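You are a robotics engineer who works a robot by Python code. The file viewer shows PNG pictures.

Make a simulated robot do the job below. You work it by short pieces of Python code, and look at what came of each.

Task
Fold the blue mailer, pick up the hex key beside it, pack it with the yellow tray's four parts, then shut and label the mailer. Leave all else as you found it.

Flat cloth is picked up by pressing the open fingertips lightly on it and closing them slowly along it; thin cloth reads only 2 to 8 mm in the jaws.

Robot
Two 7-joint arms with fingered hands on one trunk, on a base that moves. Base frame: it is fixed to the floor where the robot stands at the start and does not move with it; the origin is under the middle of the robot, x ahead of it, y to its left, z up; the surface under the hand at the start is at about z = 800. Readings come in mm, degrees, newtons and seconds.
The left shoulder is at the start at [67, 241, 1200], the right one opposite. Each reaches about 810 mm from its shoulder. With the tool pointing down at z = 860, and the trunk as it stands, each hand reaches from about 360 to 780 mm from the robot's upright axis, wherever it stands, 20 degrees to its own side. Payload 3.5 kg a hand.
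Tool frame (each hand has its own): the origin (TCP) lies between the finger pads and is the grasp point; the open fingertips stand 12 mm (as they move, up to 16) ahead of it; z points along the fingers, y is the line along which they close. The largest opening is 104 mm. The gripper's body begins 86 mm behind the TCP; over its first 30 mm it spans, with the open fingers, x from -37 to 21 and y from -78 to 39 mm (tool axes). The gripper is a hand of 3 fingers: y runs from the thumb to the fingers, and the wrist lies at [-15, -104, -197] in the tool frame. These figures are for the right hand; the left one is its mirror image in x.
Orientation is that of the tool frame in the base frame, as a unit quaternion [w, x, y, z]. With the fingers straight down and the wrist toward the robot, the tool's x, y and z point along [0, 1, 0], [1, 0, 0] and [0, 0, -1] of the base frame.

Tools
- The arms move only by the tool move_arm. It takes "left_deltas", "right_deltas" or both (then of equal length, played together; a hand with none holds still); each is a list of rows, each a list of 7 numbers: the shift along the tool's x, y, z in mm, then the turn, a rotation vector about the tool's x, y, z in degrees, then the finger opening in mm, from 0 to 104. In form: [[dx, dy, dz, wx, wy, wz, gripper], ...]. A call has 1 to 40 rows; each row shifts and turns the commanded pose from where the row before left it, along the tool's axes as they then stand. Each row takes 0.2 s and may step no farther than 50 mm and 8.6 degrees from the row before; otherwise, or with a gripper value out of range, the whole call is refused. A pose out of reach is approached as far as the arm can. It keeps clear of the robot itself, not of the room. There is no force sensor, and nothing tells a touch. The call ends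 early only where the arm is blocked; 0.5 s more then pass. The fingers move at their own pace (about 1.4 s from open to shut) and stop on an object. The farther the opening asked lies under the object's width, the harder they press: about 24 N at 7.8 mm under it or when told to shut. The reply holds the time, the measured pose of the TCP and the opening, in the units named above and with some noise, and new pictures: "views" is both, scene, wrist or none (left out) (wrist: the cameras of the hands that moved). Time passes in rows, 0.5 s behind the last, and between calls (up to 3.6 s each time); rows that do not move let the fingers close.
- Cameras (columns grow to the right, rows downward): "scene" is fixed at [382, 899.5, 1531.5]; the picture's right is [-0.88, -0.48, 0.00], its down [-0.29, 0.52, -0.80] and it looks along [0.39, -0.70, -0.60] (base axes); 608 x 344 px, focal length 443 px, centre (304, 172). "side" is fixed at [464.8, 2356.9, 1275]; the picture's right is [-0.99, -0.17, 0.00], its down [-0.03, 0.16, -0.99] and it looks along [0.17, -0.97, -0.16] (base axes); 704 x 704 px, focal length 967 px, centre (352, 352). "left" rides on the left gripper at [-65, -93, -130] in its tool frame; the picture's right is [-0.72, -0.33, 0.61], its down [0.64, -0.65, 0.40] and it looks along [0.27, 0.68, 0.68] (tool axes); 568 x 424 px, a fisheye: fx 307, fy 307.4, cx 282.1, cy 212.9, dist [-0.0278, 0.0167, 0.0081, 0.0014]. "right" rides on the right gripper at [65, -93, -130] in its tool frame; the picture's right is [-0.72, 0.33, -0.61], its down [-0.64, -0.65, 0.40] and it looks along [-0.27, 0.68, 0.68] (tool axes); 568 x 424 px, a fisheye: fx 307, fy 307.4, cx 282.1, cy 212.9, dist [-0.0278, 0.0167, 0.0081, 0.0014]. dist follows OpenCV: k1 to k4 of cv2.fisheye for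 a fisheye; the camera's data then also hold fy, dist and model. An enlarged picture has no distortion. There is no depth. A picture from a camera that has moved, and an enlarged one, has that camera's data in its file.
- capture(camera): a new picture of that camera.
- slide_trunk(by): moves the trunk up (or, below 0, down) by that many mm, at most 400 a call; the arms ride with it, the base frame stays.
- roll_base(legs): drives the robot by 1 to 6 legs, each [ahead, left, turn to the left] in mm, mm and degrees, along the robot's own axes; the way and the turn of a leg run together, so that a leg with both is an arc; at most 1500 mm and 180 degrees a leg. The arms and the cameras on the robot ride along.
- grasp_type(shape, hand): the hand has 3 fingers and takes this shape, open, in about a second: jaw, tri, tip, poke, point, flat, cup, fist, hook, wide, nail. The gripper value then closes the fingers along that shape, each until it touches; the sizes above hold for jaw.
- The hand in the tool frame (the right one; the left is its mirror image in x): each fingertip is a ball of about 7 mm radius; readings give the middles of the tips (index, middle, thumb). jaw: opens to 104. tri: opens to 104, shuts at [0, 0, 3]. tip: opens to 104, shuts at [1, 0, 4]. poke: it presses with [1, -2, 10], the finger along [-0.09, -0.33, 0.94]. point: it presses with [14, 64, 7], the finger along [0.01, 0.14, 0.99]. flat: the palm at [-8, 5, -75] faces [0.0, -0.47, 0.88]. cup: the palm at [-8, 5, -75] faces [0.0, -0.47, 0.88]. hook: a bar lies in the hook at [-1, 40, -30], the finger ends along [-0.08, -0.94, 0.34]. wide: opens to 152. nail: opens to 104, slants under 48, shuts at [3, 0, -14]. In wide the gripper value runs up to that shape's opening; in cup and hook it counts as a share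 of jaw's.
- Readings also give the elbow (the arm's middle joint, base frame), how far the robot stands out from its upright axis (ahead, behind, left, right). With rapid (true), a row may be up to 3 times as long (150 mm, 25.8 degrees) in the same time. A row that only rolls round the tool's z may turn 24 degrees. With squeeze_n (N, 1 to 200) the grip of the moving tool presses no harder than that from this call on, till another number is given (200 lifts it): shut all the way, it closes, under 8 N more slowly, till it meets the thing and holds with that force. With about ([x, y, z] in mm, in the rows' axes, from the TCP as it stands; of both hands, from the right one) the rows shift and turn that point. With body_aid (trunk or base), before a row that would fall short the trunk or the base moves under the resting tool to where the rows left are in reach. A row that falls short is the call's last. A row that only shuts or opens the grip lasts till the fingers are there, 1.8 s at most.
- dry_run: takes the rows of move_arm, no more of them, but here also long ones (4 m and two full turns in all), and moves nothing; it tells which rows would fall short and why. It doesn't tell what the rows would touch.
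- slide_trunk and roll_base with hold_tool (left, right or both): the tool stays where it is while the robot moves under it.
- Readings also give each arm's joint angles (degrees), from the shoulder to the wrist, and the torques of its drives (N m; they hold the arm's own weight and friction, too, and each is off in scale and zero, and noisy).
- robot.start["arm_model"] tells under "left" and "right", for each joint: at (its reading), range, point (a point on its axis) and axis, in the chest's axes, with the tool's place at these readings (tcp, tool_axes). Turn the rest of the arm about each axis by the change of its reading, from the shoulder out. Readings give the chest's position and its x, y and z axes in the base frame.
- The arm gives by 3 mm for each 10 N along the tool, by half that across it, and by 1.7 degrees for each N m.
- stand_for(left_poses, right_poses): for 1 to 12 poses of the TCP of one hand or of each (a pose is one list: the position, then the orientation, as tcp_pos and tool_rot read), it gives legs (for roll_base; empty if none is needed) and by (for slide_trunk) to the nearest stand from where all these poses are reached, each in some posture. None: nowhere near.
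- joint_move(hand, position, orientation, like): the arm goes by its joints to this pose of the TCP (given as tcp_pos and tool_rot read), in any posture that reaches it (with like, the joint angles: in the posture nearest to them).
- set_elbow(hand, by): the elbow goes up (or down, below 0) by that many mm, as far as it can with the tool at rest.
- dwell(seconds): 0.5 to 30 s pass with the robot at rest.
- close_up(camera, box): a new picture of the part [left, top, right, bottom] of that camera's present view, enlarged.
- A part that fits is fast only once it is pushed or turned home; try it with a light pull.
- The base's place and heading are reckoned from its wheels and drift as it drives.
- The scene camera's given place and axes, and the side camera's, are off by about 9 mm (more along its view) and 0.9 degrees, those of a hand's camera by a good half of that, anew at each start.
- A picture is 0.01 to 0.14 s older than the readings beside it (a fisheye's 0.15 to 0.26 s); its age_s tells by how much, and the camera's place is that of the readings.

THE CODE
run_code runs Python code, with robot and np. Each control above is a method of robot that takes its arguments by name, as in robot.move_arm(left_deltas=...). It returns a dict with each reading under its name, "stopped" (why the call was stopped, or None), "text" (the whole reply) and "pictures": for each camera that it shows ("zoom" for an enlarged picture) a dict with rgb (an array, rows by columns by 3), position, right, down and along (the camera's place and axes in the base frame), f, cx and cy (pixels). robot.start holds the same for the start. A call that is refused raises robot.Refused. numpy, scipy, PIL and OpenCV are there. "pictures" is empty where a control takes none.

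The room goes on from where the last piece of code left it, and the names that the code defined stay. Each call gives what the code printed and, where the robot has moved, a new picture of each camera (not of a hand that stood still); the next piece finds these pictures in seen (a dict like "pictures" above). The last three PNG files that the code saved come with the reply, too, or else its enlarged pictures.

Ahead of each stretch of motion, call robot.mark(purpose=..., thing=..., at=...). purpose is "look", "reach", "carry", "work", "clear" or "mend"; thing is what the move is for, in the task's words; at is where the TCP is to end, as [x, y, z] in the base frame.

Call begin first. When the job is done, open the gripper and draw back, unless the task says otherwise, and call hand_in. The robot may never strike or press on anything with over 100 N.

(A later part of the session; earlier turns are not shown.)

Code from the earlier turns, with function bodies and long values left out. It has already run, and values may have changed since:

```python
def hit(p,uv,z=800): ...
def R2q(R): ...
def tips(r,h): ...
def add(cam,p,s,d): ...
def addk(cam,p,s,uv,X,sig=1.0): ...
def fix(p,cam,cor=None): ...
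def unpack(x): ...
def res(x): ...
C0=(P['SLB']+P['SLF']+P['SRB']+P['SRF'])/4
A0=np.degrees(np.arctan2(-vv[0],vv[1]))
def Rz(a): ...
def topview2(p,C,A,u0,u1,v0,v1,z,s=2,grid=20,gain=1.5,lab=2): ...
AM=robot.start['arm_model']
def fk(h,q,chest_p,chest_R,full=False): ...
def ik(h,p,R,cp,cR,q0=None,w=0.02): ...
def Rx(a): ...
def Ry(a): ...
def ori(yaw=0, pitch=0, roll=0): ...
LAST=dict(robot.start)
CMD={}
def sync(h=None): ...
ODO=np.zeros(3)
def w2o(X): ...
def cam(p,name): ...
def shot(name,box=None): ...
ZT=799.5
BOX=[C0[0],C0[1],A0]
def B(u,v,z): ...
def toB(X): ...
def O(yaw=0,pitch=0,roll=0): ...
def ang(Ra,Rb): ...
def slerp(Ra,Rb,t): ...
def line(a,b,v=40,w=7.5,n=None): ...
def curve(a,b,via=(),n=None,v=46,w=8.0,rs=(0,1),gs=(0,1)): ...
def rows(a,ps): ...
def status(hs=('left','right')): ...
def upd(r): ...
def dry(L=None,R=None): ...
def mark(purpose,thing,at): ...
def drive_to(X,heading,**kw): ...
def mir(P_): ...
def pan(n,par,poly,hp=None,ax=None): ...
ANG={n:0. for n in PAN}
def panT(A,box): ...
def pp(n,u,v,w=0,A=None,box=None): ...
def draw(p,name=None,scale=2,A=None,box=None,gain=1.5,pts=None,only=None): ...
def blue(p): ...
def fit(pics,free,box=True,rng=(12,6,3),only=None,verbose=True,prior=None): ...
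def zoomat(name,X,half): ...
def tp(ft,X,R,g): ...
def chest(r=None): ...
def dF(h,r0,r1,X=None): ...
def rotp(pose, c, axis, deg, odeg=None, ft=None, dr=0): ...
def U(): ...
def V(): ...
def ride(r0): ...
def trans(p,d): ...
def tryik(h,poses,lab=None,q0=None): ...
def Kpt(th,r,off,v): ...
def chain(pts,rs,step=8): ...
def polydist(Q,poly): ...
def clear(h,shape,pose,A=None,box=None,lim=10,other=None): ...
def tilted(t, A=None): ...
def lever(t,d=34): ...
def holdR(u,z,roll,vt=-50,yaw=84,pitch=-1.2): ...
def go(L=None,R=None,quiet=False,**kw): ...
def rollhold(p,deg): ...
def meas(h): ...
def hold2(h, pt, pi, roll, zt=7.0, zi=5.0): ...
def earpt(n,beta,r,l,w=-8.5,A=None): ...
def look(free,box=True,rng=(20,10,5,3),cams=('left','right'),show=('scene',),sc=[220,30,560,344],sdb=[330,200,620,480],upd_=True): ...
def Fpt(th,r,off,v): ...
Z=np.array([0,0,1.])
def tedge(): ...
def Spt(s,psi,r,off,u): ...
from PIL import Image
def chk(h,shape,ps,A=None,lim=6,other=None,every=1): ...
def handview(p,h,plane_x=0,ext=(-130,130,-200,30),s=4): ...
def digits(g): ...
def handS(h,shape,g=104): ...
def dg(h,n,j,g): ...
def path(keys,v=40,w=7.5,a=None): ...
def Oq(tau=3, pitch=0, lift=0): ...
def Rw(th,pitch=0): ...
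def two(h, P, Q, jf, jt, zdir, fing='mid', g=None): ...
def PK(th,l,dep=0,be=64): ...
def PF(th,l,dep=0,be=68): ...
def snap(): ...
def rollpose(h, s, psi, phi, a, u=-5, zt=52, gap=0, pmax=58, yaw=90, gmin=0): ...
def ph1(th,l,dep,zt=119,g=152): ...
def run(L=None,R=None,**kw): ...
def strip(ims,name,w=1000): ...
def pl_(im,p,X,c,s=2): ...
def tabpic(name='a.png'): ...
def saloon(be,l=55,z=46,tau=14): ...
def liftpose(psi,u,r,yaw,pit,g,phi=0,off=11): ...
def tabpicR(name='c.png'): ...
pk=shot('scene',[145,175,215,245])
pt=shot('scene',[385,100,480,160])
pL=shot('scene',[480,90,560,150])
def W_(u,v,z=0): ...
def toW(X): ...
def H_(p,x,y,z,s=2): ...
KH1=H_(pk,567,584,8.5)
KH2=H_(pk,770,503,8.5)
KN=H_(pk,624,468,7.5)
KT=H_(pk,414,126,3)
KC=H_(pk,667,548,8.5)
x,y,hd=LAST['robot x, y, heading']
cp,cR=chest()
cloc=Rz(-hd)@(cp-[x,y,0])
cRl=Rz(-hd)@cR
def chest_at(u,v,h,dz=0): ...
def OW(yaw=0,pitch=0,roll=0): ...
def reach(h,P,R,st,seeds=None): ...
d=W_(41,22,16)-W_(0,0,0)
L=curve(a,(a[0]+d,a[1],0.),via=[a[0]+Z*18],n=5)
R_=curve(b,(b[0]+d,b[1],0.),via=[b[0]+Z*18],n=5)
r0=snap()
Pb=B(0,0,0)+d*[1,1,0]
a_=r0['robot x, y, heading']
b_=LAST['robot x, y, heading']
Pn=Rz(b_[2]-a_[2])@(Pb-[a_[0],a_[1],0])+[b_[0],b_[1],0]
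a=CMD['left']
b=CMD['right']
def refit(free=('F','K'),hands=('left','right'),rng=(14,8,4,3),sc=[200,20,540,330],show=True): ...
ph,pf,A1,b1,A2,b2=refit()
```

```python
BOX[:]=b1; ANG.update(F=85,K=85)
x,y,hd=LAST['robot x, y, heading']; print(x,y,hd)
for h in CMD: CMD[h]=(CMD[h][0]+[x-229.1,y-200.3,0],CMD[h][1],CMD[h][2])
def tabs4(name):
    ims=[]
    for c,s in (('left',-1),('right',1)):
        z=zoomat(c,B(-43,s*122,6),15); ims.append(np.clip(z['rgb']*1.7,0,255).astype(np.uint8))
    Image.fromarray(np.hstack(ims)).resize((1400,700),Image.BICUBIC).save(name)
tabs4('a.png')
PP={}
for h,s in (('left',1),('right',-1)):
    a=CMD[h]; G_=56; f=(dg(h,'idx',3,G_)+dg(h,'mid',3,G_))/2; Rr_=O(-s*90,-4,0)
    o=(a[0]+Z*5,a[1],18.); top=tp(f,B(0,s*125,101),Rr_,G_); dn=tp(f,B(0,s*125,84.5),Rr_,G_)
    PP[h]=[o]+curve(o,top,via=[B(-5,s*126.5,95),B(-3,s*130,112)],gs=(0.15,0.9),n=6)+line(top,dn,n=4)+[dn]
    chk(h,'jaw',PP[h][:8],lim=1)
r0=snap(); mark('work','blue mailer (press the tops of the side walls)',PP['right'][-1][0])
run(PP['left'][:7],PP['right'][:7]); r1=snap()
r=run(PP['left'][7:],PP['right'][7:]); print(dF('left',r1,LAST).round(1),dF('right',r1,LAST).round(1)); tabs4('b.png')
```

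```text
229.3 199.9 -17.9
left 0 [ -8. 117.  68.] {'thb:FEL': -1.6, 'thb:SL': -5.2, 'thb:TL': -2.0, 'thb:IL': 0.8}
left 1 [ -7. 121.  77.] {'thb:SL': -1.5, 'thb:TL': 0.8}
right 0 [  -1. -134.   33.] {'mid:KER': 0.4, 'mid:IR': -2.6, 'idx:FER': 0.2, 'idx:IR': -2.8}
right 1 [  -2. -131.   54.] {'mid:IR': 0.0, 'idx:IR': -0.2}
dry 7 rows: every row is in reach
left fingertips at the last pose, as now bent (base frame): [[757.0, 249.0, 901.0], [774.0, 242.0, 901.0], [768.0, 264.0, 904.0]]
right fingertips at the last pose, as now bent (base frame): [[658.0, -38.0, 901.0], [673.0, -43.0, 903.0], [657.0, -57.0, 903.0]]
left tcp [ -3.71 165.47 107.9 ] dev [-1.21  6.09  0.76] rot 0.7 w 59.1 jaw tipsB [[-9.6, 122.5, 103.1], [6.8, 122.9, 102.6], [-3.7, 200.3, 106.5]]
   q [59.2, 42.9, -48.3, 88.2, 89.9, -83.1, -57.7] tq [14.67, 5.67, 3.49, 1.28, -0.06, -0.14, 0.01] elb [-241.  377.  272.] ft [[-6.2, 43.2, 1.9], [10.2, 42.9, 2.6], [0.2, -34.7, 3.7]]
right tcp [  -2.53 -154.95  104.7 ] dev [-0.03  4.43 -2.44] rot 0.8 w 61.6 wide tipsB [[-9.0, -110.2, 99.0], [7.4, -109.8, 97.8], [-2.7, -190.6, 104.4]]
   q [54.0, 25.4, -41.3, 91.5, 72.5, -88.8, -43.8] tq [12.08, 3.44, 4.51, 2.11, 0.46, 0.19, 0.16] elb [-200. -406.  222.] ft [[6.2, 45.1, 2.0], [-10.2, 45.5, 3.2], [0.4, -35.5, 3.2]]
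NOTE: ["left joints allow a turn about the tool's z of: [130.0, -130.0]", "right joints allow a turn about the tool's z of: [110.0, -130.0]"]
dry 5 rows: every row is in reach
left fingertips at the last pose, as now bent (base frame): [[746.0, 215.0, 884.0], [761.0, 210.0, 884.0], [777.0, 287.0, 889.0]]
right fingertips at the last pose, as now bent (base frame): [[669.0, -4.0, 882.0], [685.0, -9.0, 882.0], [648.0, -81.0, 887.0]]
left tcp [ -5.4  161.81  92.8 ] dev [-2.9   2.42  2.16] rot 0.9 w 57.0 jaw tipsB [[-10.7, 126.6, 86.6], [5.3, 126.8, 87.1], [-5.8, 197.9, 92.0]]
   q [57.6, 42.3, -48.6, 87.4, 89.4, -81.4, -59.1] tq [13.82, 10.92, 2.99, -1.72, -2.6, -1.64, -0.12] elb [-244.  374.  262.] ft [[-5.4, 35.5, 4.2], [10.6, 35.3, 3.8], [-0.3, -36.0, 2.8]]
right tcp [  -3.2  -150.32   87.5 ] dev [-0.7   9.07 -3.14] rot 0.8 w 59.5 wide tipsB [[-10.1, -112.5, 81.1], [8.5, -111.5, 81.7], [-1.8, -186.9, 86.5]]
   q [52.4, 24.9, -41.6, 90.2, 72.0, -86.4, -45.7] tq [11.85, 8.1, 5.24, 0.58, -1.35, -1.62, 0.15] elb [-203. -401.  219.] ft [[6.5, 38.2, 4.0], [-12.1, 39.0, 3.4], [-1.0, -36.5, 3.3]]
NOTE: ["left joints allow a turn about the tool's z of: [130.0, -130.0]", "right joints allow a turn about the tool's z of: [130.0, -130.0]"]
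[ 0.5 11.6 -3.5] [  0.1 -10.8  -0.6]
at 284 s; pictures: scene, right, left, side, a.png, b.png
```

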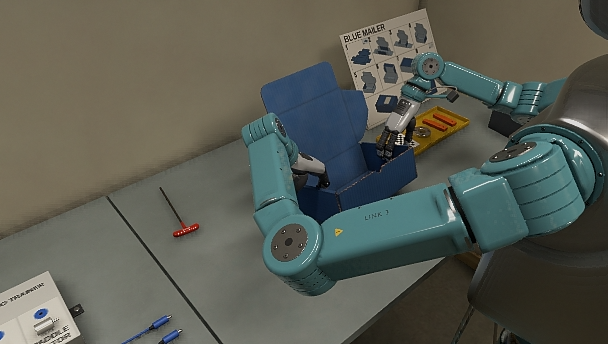

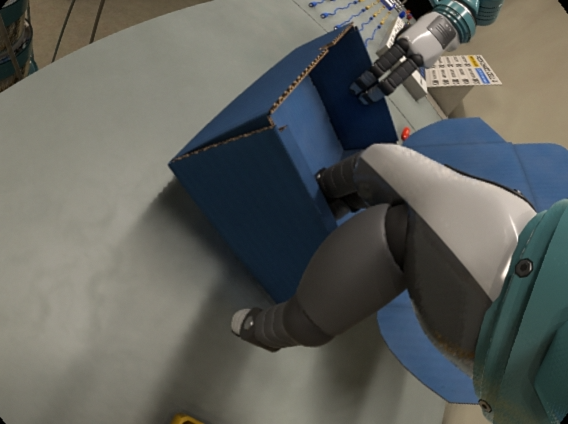

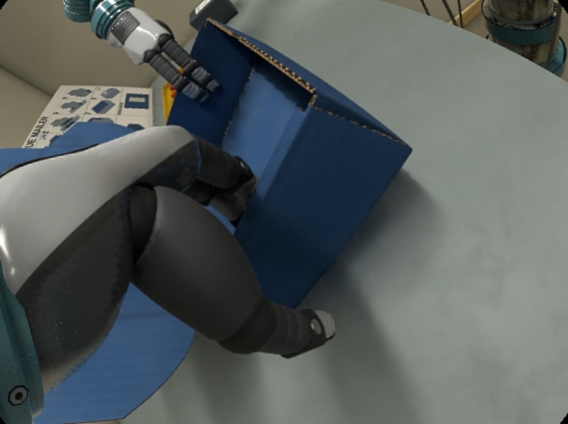

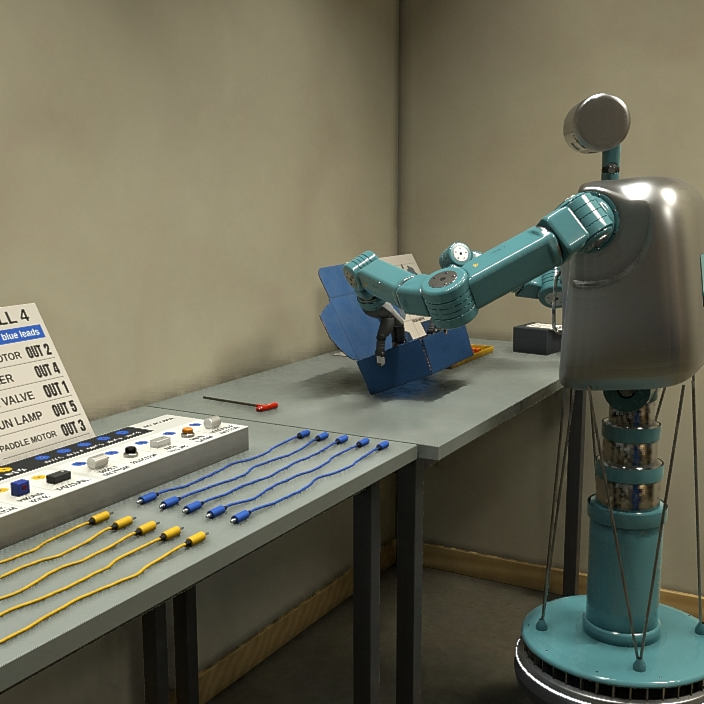

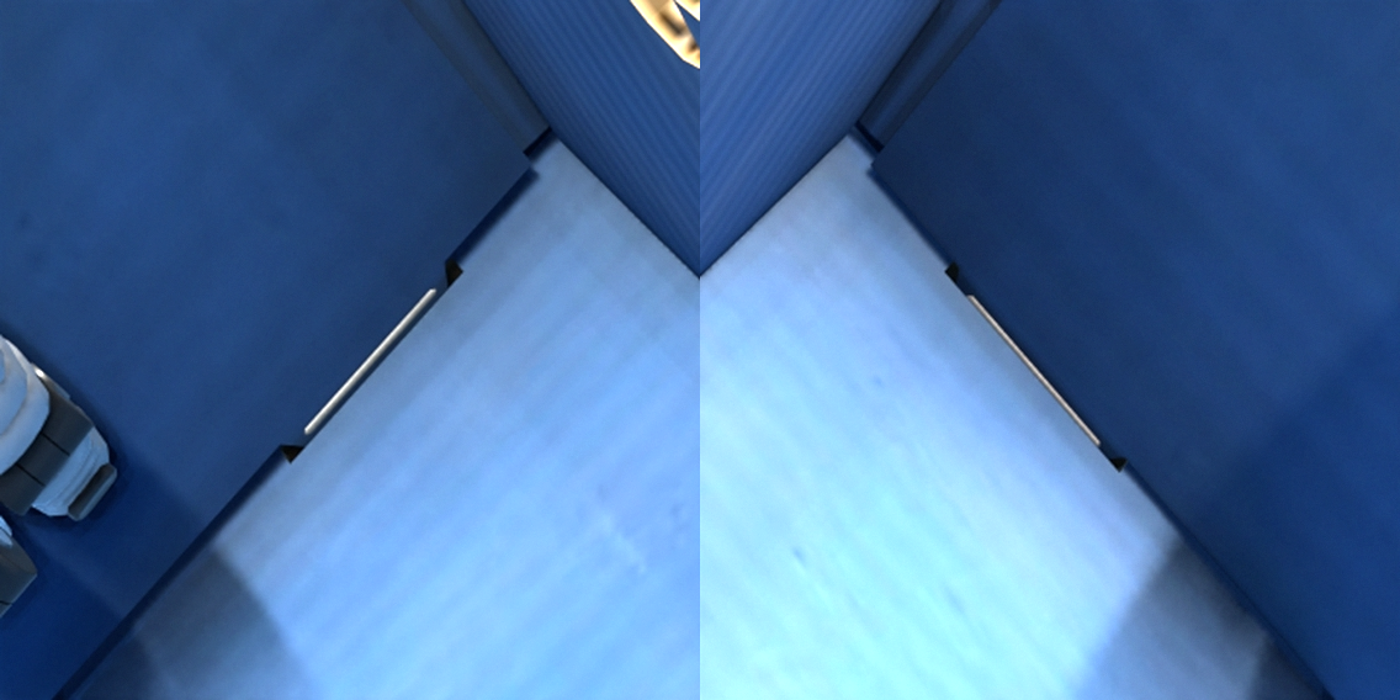

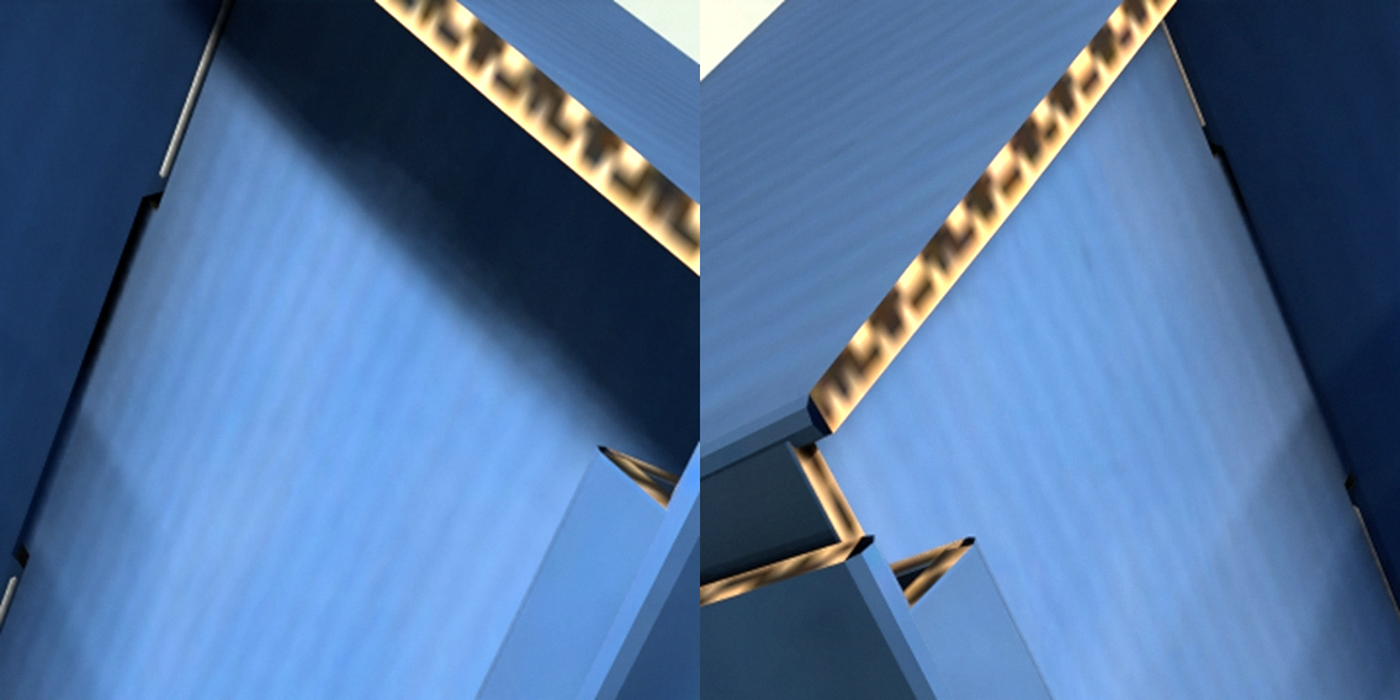

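```python
BOX0=list(BOX)
ANG.update(ty=22,dz=31); BOX[:]=list(B(-10,10,0)[:2])+[BOX[2]]
pl=shot('left'); pr=shot('right'); ps=shot('scene',[200,20,540,330]); pd=shot('side',[300,200,560,460])
A_,b_=fit([pl,pr,ps,pd],['ty','dz','tx'],rng=(40,25,14,8,4,3)); draw(pl,'a.png',2,A=A_,box=b_); draw(pr,'b.png',2,A=A_,box=b_); draw(pd,'c.png',1.5,A=A_,box=b_)
R0,t0=panT(A_,b_)['base']
for h in ('left','right'): print(h,((tips(LAST,h)-t0)@R0+[0,0,1.5]).round(1).tolist())
print('corners z',[round((R0@np.array([u,v,-1.5])+t0)[2]-ZT,1) for u in (-83,83) for v in (-131,131)])
```

```text
fit n 1568 med res 1.06 box [698.88 107.44 -17.37] d [-8.03 -4.16] 1.99 {'ty': np.float64(22.5), 'dz': np.float64(31.0), 'tx': np.float64(-0.5)}
left [[-10.4, 120.0, 56.8], [4.2, 119.6, 63.4], [-5.9, 191.0, 65.2]]
right [[-14.6, -119.0, 46.9], [2.3, -118.6, 54.6], [-11.2, -193.7, 53.5]]
corners z [np.float64(64.0), np.float64(61.7), np.float64(0.5), np.float64(-1.7)]
at 284 s; pictures: a.png, b.png, c.png
```

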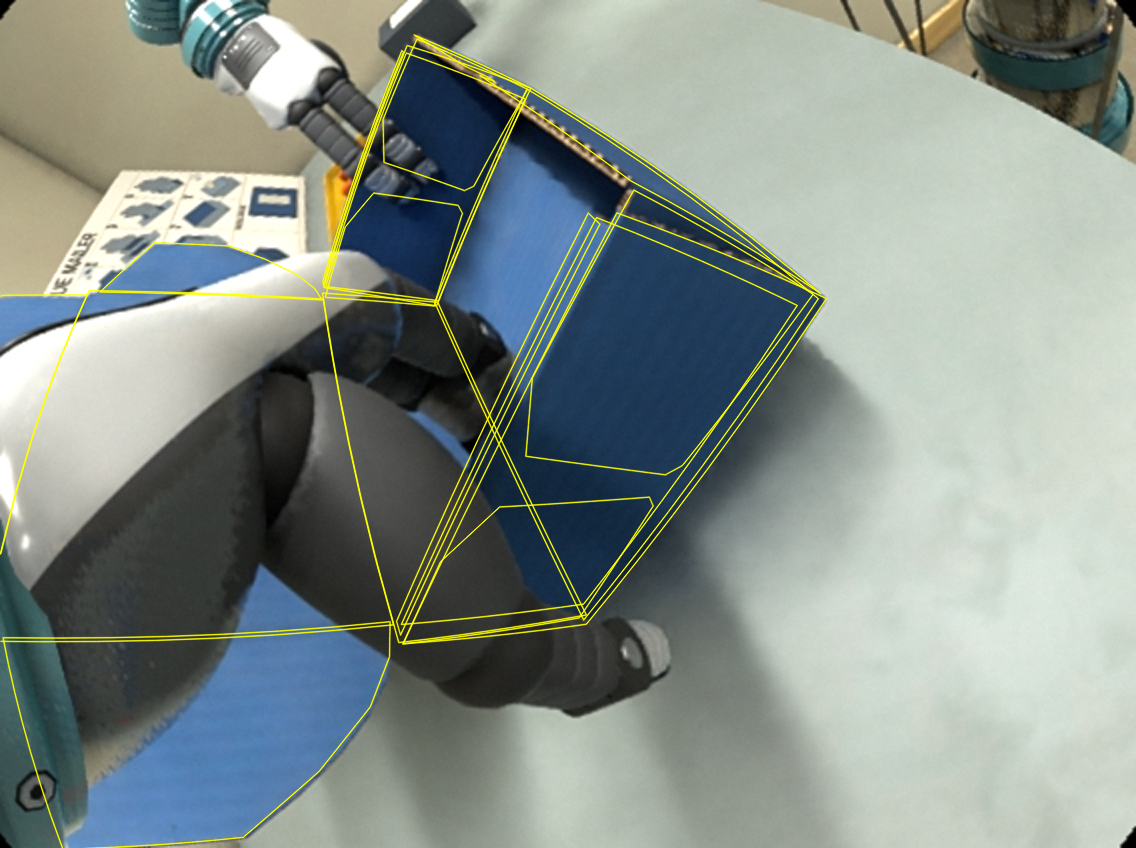

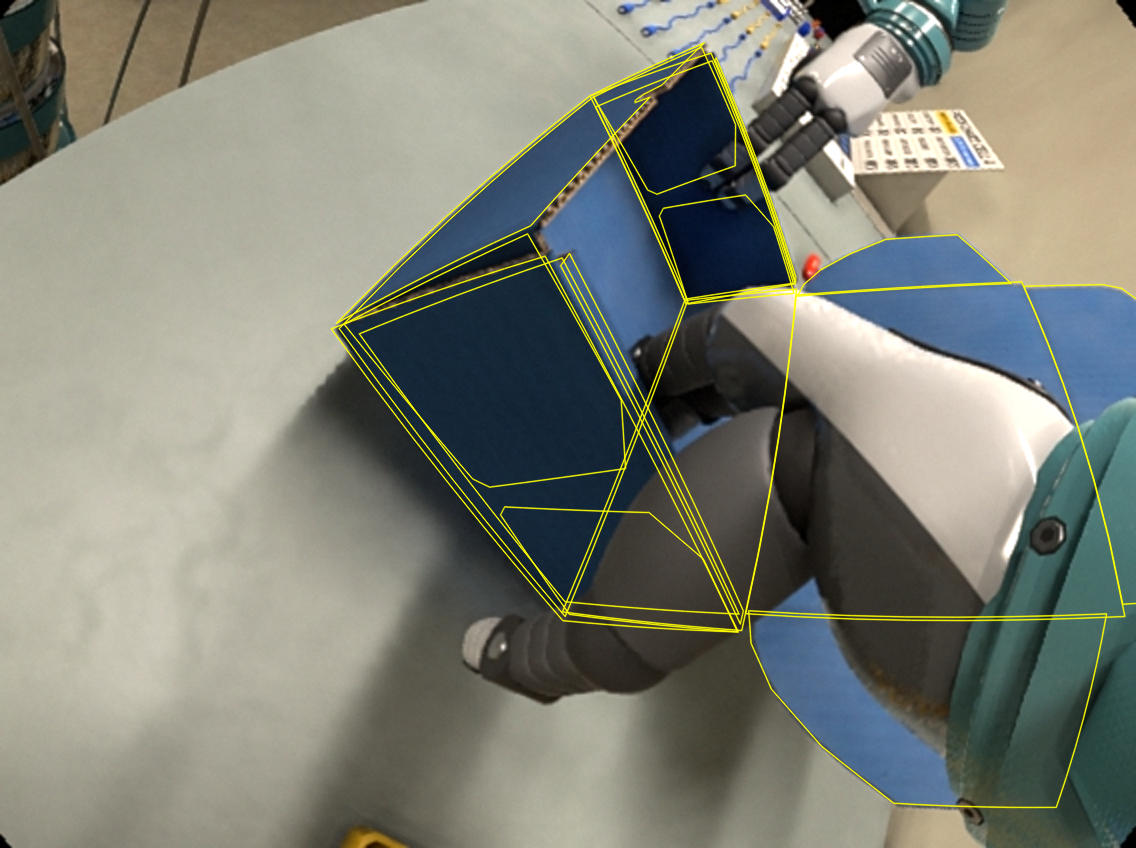

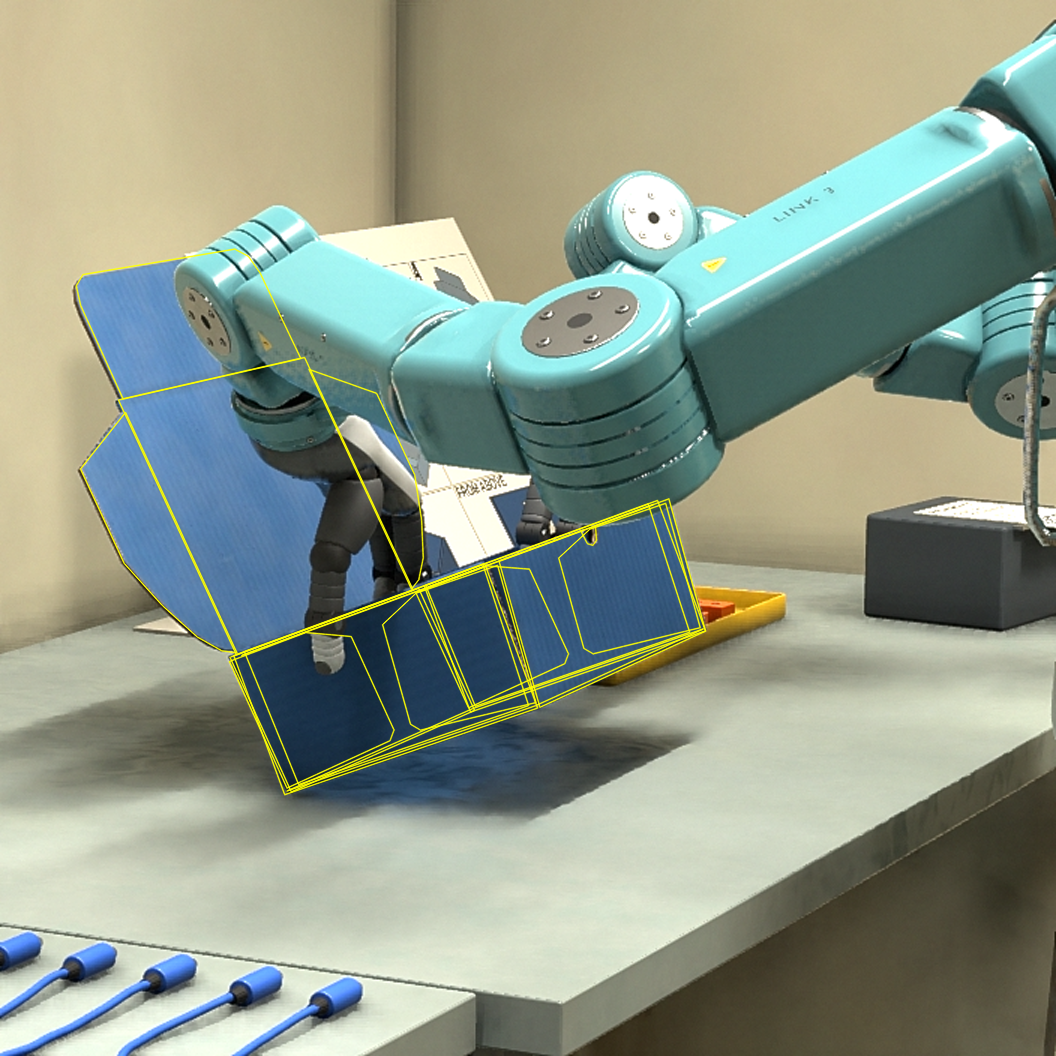

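```python
Ub=Rz(b_[2])[:,0]; Vb=Rz(b_[2])[:,1]
def arc(h,lu,lz,s):
    a=CMD[h]; f=lambda t:(-lu*np.cos(np.radians(t))+lz*np.sin(np.radians(t)))*Ub+(lu*np.sin(np.radians(t))+lz*np.cos(np.radians(t)))*Z
    out=[(a[0]+f(t)-f(22.5)-s*Vb*k,a[1],a[2]) for t,k in ((19,0.3),(14,0.8),(9,1.2),(4.5,1.6),(1.5,2),(0,3.5),(0,8),(0,13))]
    return out
mark('mend','blue mailer (set it flat again)',arc('right',89,51,-1)[-1][0])
run(arc('left',86,60,1),arc('right',89,51,-1))
ANG.update(ty=0,dz=0,tx=0); BOX[:]=b_; BOX[:]=list(B(-6,0,0)[:2])+[b_[2]]
ph,pf,A1,b1,A2,b2=refit(free=('F','K','SL','SR')); draw(ph[0],'a.png',2,A=A1,box=b1); draw(ph[1],'b.png',2,A=A1,box=b1); BOX[:]=b1; tabs4('c.png'); status()
```

```text
dry 8 rows: every row is in reach
left fingertips at the last pose, as now bent (base frame): [[716.0, 218.0, 854.0], [732.0, 213.0, 854.0], [745.0, 284.0, 860.0]]
right fingertips at the last pose, as now bent (base frame): [[645.0, 10.0, 851.0], [662.0, 5.0, 851.0], [628.0, -62.0, 857.0]]
left tcp [-22.74 140.93  62.3 ] dev [-1.2   5.56 -0.  ] rot 0.4 w 50.6 jaw tipsB [[-28.0, 112.1, 57.6], [-11.5, 111.0, 58.0], [-23.3, 177.0, 61.9]]
   q [52.1, 43.9, -49.5, 93.2, 86.6, -77.3, -56.7] tq [15.21, 4.75, 3.49, 1.86, 0.0, -0.05, 0.09] elb [-252.  366.  247.] ft [[-5.4, 29.0, 2.8], [11.0, 30.2, 2.3], [-0.3, -36.0, 2.8]]
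right tcp [ -18.26 -151.74   58.1 ] dev [ 0.96  5.57 -2.37] rot 0.4 w 51.3 wide tipsB [[-24.7, -121.9, 52.1], [-7.1, -119.7, 51.9], [-18.0, -186.9, 58.1]]
   q [47.1, 25.8, -43.2, 94.7, 68.7, -83.3, -43.8] tq [11.39, 2.58, 3.88, 1.99, 0.17, 0.03, 0.19] elb [-211. -416.  196.] ft [[6.2, 30.2, 3.9], [-11.4, 32.3, 3.9], [0.0, -35.1, 2.4]]
NOTE: ["left joints allow a turn about the tool's z of: [140.0, -130.0]", "right joints allow a turn about the tool's z of: [130.0, -140.0]"]
fit n 580 med res 1.72 box [686.11 111.53 -18.15] d [-7.41  0.09] -0.78 {'F': np.float64(90.7), 'K': np.float64(83.0), 'SL': np.float64(93.5), 'SR': np.float64(85.2)}
fit n 732 med res 0.85 box [693.5  110.3  -17.59] d [0.01 1.13] -0.22 {'F': np.float64(84.6), 'K': np.float64(85.0), 'SL': np.float64(95.1), 'SR': np.float64(82.2)}
left tcp [  1.77 145.46  62.3 ] dev [-1.08  5.58 -0.  ] rot 0.4 w 50.6 jaw tipsB [[-4.1, 116.8, 57.6], [12.3, 115.3, 58.0], [2.0, 181.6, 61.9]]
   q [52.1, 43.9, -49.5, 93.2, 86.6, -77.3, -56.7] tq [15.21, 4.75, 3.49, 1.86, 0.0, -0.05, 0.09] elb [-223.  376.  247.] ft [[-5.4, 29.0, 2.8], [11.0, 30.2, 2.3], [-0.3, -36.0, 2.8]]
right tcp [   0.06 -147.24   58.1 ] dev [ 1.08  5.55 -2.37] rot 0.4 w 51.3 wide tipsB [[-5.7, -117.3, 52.1], [11.9, -115.5, 51.9], [-0.5, -182.4, 58.1]]
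   q [47.1, 25.8, -43.2, 94.7, 68.7, -83.3, -43.8] tq [11.39, 2.58, 3.88, 1.99, 0.17, 0.03, 0.19] elb [-199. -407.  196.] ft [[6.2, 30.2, 3.9], [-11.4, 32.3, 3.9], [0.0, -35.1, 2.4]]
at 286 s; pictures: scene, right, left, side, a.png, b.png, c.png
```

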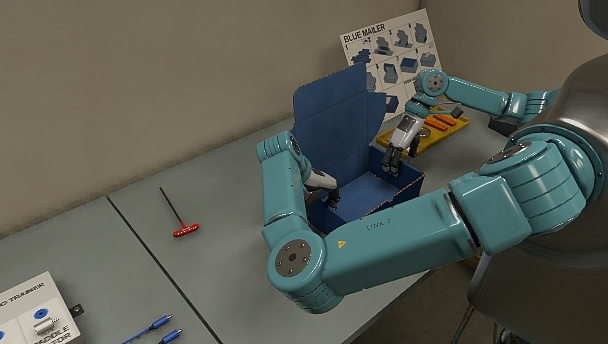

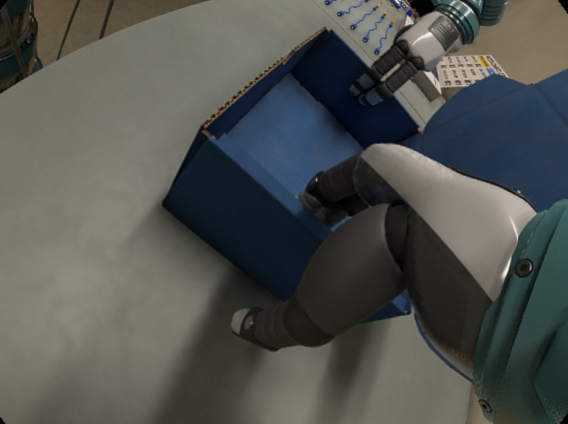

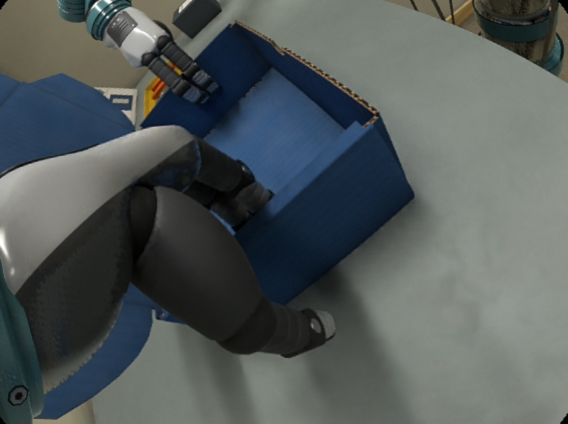

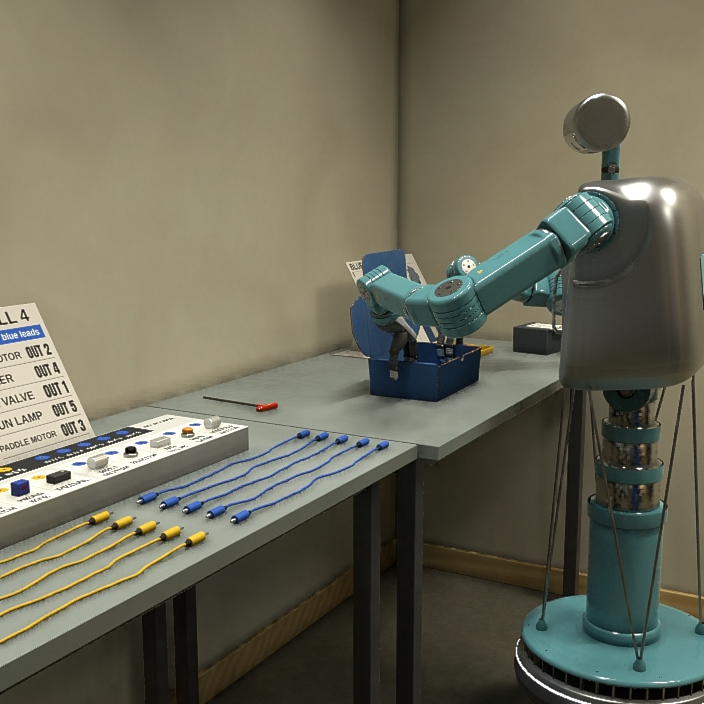

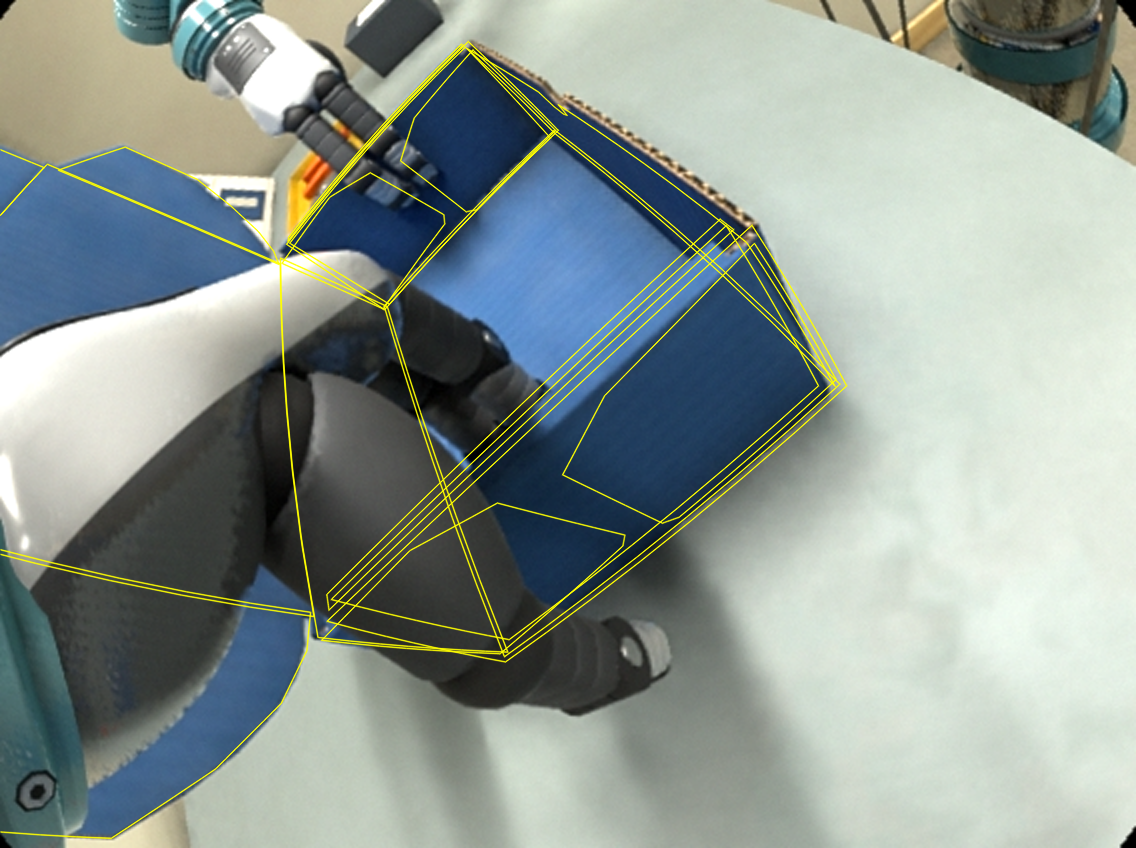

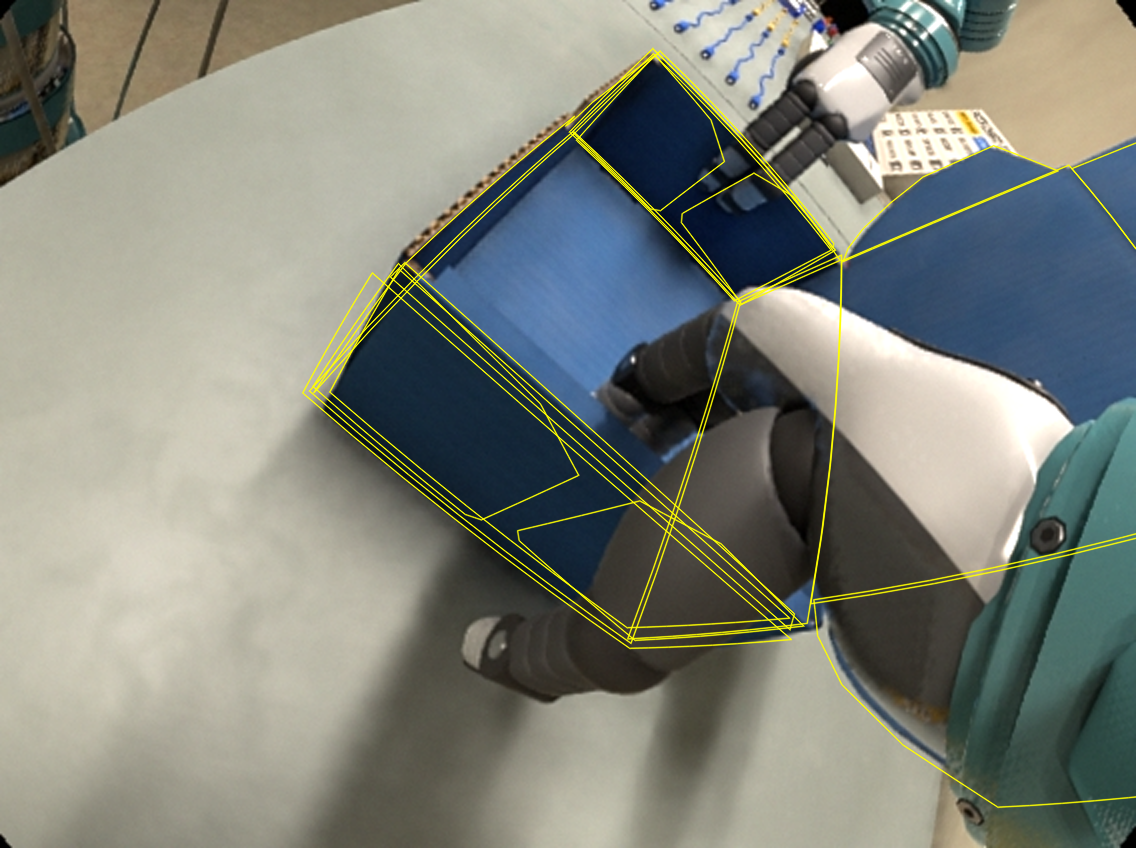

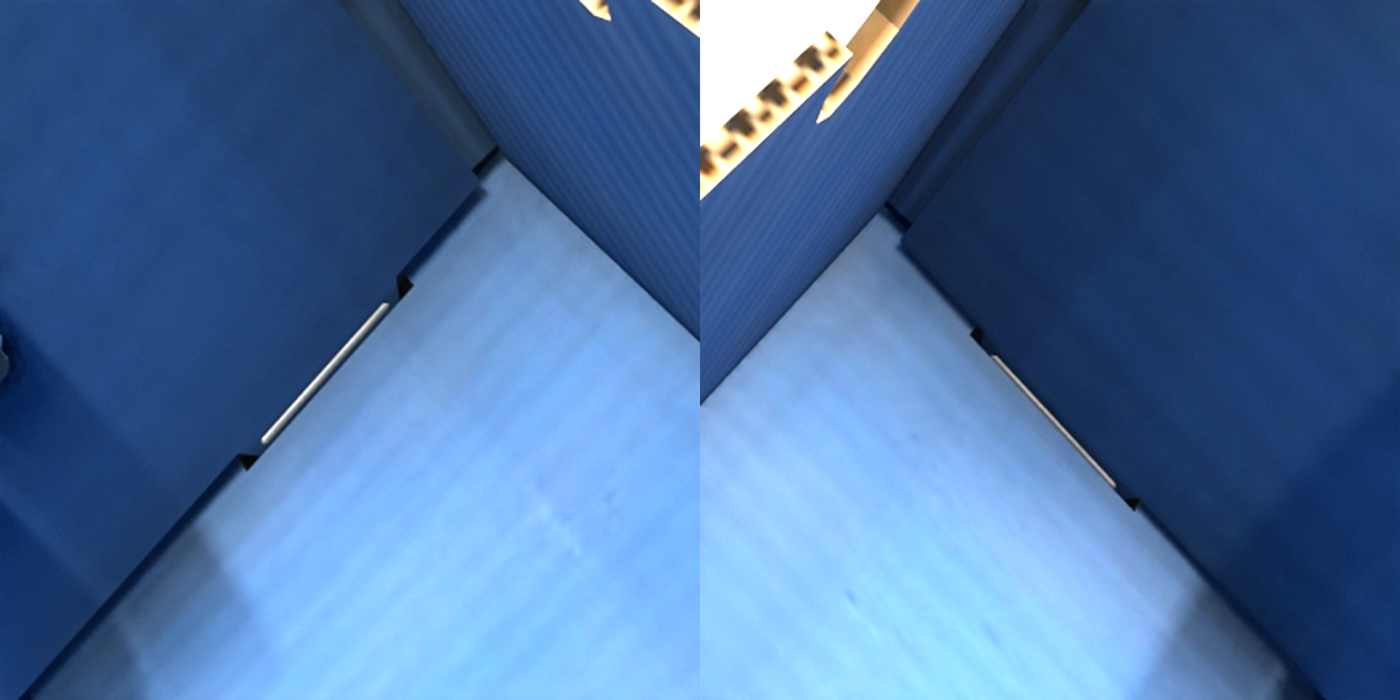

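```python
BOX[:]=b2; ANG.update(F=85,K=85,SL=90,SR=90)
ph,pf,A1,b1,A2,b2=refit(free=('F','K'),rng=(8,4,3)); BOX[:]=b1
for h in ('left','right'): sync(h); CMD[h]=(CMD[h][0],CMD[h][1],56.)
status()
PP={}; G_=76
for h,s in (('left',1),('right',-1)):
    a=CMD[h]; f=(dg(h,'idx',3,G_)+dg(h,'mid',3,G_))/2; Rr_=O(-s*90,-6,0)
    o=(a[0]-s*V()*4,a[1],G_); top=tp(f,B(0,s*124.5,103),Rr_,G_)
    hi=tp(f,B(0,s*100,108),Rr_,G_)
    PP[h]=[o]+curve(o,top,via=[hi[0]-Z*25,hi[0]+Z*8],n=5)
    chk(h,'jaw',PP[h],lim=4)
mark('reach','blue mailer (tops of the side walls)',PP['right'][-1][0])
run(PP['left'],PP['right'])
ph,pf,A1,b1,A2,b2=refit(free=('F','K'),rng=(8,4,3)); BOX[:]=b1; status(); draw(ph[0],'a.png',2,A=A1,box=b1); draw(ph[1],'b.png',2,A=A1,box=b1)
```

```text
fit n 551 med res 1.40 box [690.93 108.38 -17.82] d [-1.87 -2.61] -0.23 {'F': np.float64(85.2), 'K': np.float64(84.7)}
fit n 754 med res 0.92 box [692.73 108.32 -17.74] d [-0.13 -2.12] -0.14 {'F': np.float64(84.5), 'K': np.float64(84.6)}
left tcp [ -2.95 146.97  62.3 ] dev [0. 0. 0.] rot 0.0 w 50.6 jaw tipsB [[-8.9, 118.3, 57.6], [7.4, 116.8, 58.0], [-2.5, 183.1, 61.9]]
   q [52.1, 43.9, -49.5, 93.2, 86.6, -77.3, -56.7] tq [15.21, 4.75, 3.49, 1.86, 0.0, -0.05, 0.09] elb [-226.  379.  247.] ft [[-5.4, 29.0, 2.8], [11.0, 30.2, 2.3], [-0.3, -36.0, 2.8]]
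right tcp [  -6.34 -145.71   58.1 ] dev [0. 0. 0.] rot 0.0 w 51.3 wide tipsB [[-11.9, -115.7, 52.1], [5.7, -114.0, 51.9], [-7.1, -180.9, 58.1]]
   q [47.1, 25.8, -43.2, 94.7, 68.7, -83.3, -43.8] tq [11.39, 2.58, 3.88, 1.99, 0.17, 0.03, 0.19] elb [-207. -405.  196.] ft [[6.2, 30.2, 3.9], [-11.4, 32.3, 3.9], [0.0, -35.1, 2.4]]
dry 6 rows: every row is in reach
left fingertips at the last pose, as now bent (base frame): [[726.0, 245.0, 904.0], [741.0, 238.0, 904.0], [751.0, 305.0, 911.0]]
right fingertips at the last pose, as now bent (base frame): [[639.0, -21.0, 904.0], [656.0, -23.0, 903.0], [624.0, -84.0, 912.0]]
left tcp [ -2.31 168.82 110.2 ] dev [ 0.19  0.31 -1.08] rot 0.3 w 76.7 jaw tipsB [[-8.5, 123.8, 101.9], [8.4, 124.4, 102.2], [-2.4, 214.2, 112.1]]
   q [56.1, 47.4, -47.2, 97.5, 88.6, -82.9, -52.0] tq [13.97, 4.72, 3.78, 2.84, 0.51, 0.45, 0.14] elb [-224.  395.  272.] ft [[-6.2, 45.6, 3.4], [10.7, 45.0, 3.3], [-0.1, -45.3, 2.9]]
right tcp [  -3.55 -168.45  110.9 ] dev [-1.05  0.06 -0.38] rot 0.5 w 75.7 wide tipsB [[-9.3, -124.1, 101.6], [7.6, -124.1, 101.8], [-4.1, -215.4, 113.2]]
   q [52.3, 28.3, -41.1, 98.8, 72.6, -90.8, -40.4] tq [10.95, 2.05, 4.57, 2.3, 0.41, 0.34, 0.27] elb [-196. -421.  222.] ft [[6.0, 45.1, 4.3], [-10.9, 45.1, 4.2], [0.3, -46.9, 2.9]]
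NOTE: ["left joints allow a turn about the tool's z of: [140.0, -120.0]", "right joints allow a turn about the tool's z of: [100.0, -150.0]"]
fit n 697 med res 1.53 box [687.86 111.32 -17.81] d [-3.82  1.86] 0.01 {'F': np.float64(88.8), 'K': np.float64(83.6)}
fit n 804 med res 0.93 box [693.27 108.72 -17.72] d [2.12 1.04] 0.1 {'F': np.float64(83.4), 'K': np.float64(85.2)}
left tcp [  1.54 166.96 110.2 ] dev [ 0.19  0.31 -1.08] rot 0.3 w 76.7 jaw tipsB [[-4.7, 122.0, 101.9], [12.2, 122.5, 102.2], [1.5, 212.3, 112.1]]
   q [56.1, 47.4, -47.2, 97.5, 88.6, -82.9, -52.0] tq [13.97, 4.72, 3.78, 2.84, 0.51, 0.45, 0.14] elb [-220.  393.  272.] ft [[-6.2, 45.6, 3.4], [10.7, 45.0, 3.3], [-0.1, -45.3, 2.9]]
right tcp [   0.25 -170.31  110.9 ] dev [-1.05  0.06 -0.38] rot 0.5 w 75.7 wide tipsB [[-5.5, -125.9, 101.6], [11.4, -126.0, 101.8], [-0.3, -217.2, 113.2]]
   q [52.3, 28.3, -41.1, 98.8, 72.6, -90.8, -40.4] tq [10.95, 2.05, 4.57, 2.3, 0.41, 0.34, 0.27] elb [-192. -423.  222.] ft [[6.0, 45.1, 4.3], [-10.9, 45.1, 4.2], [0.3, -46.9, 2.9]]
at 288 s; pictures: scene, right, left, side, a.png, b.png
```

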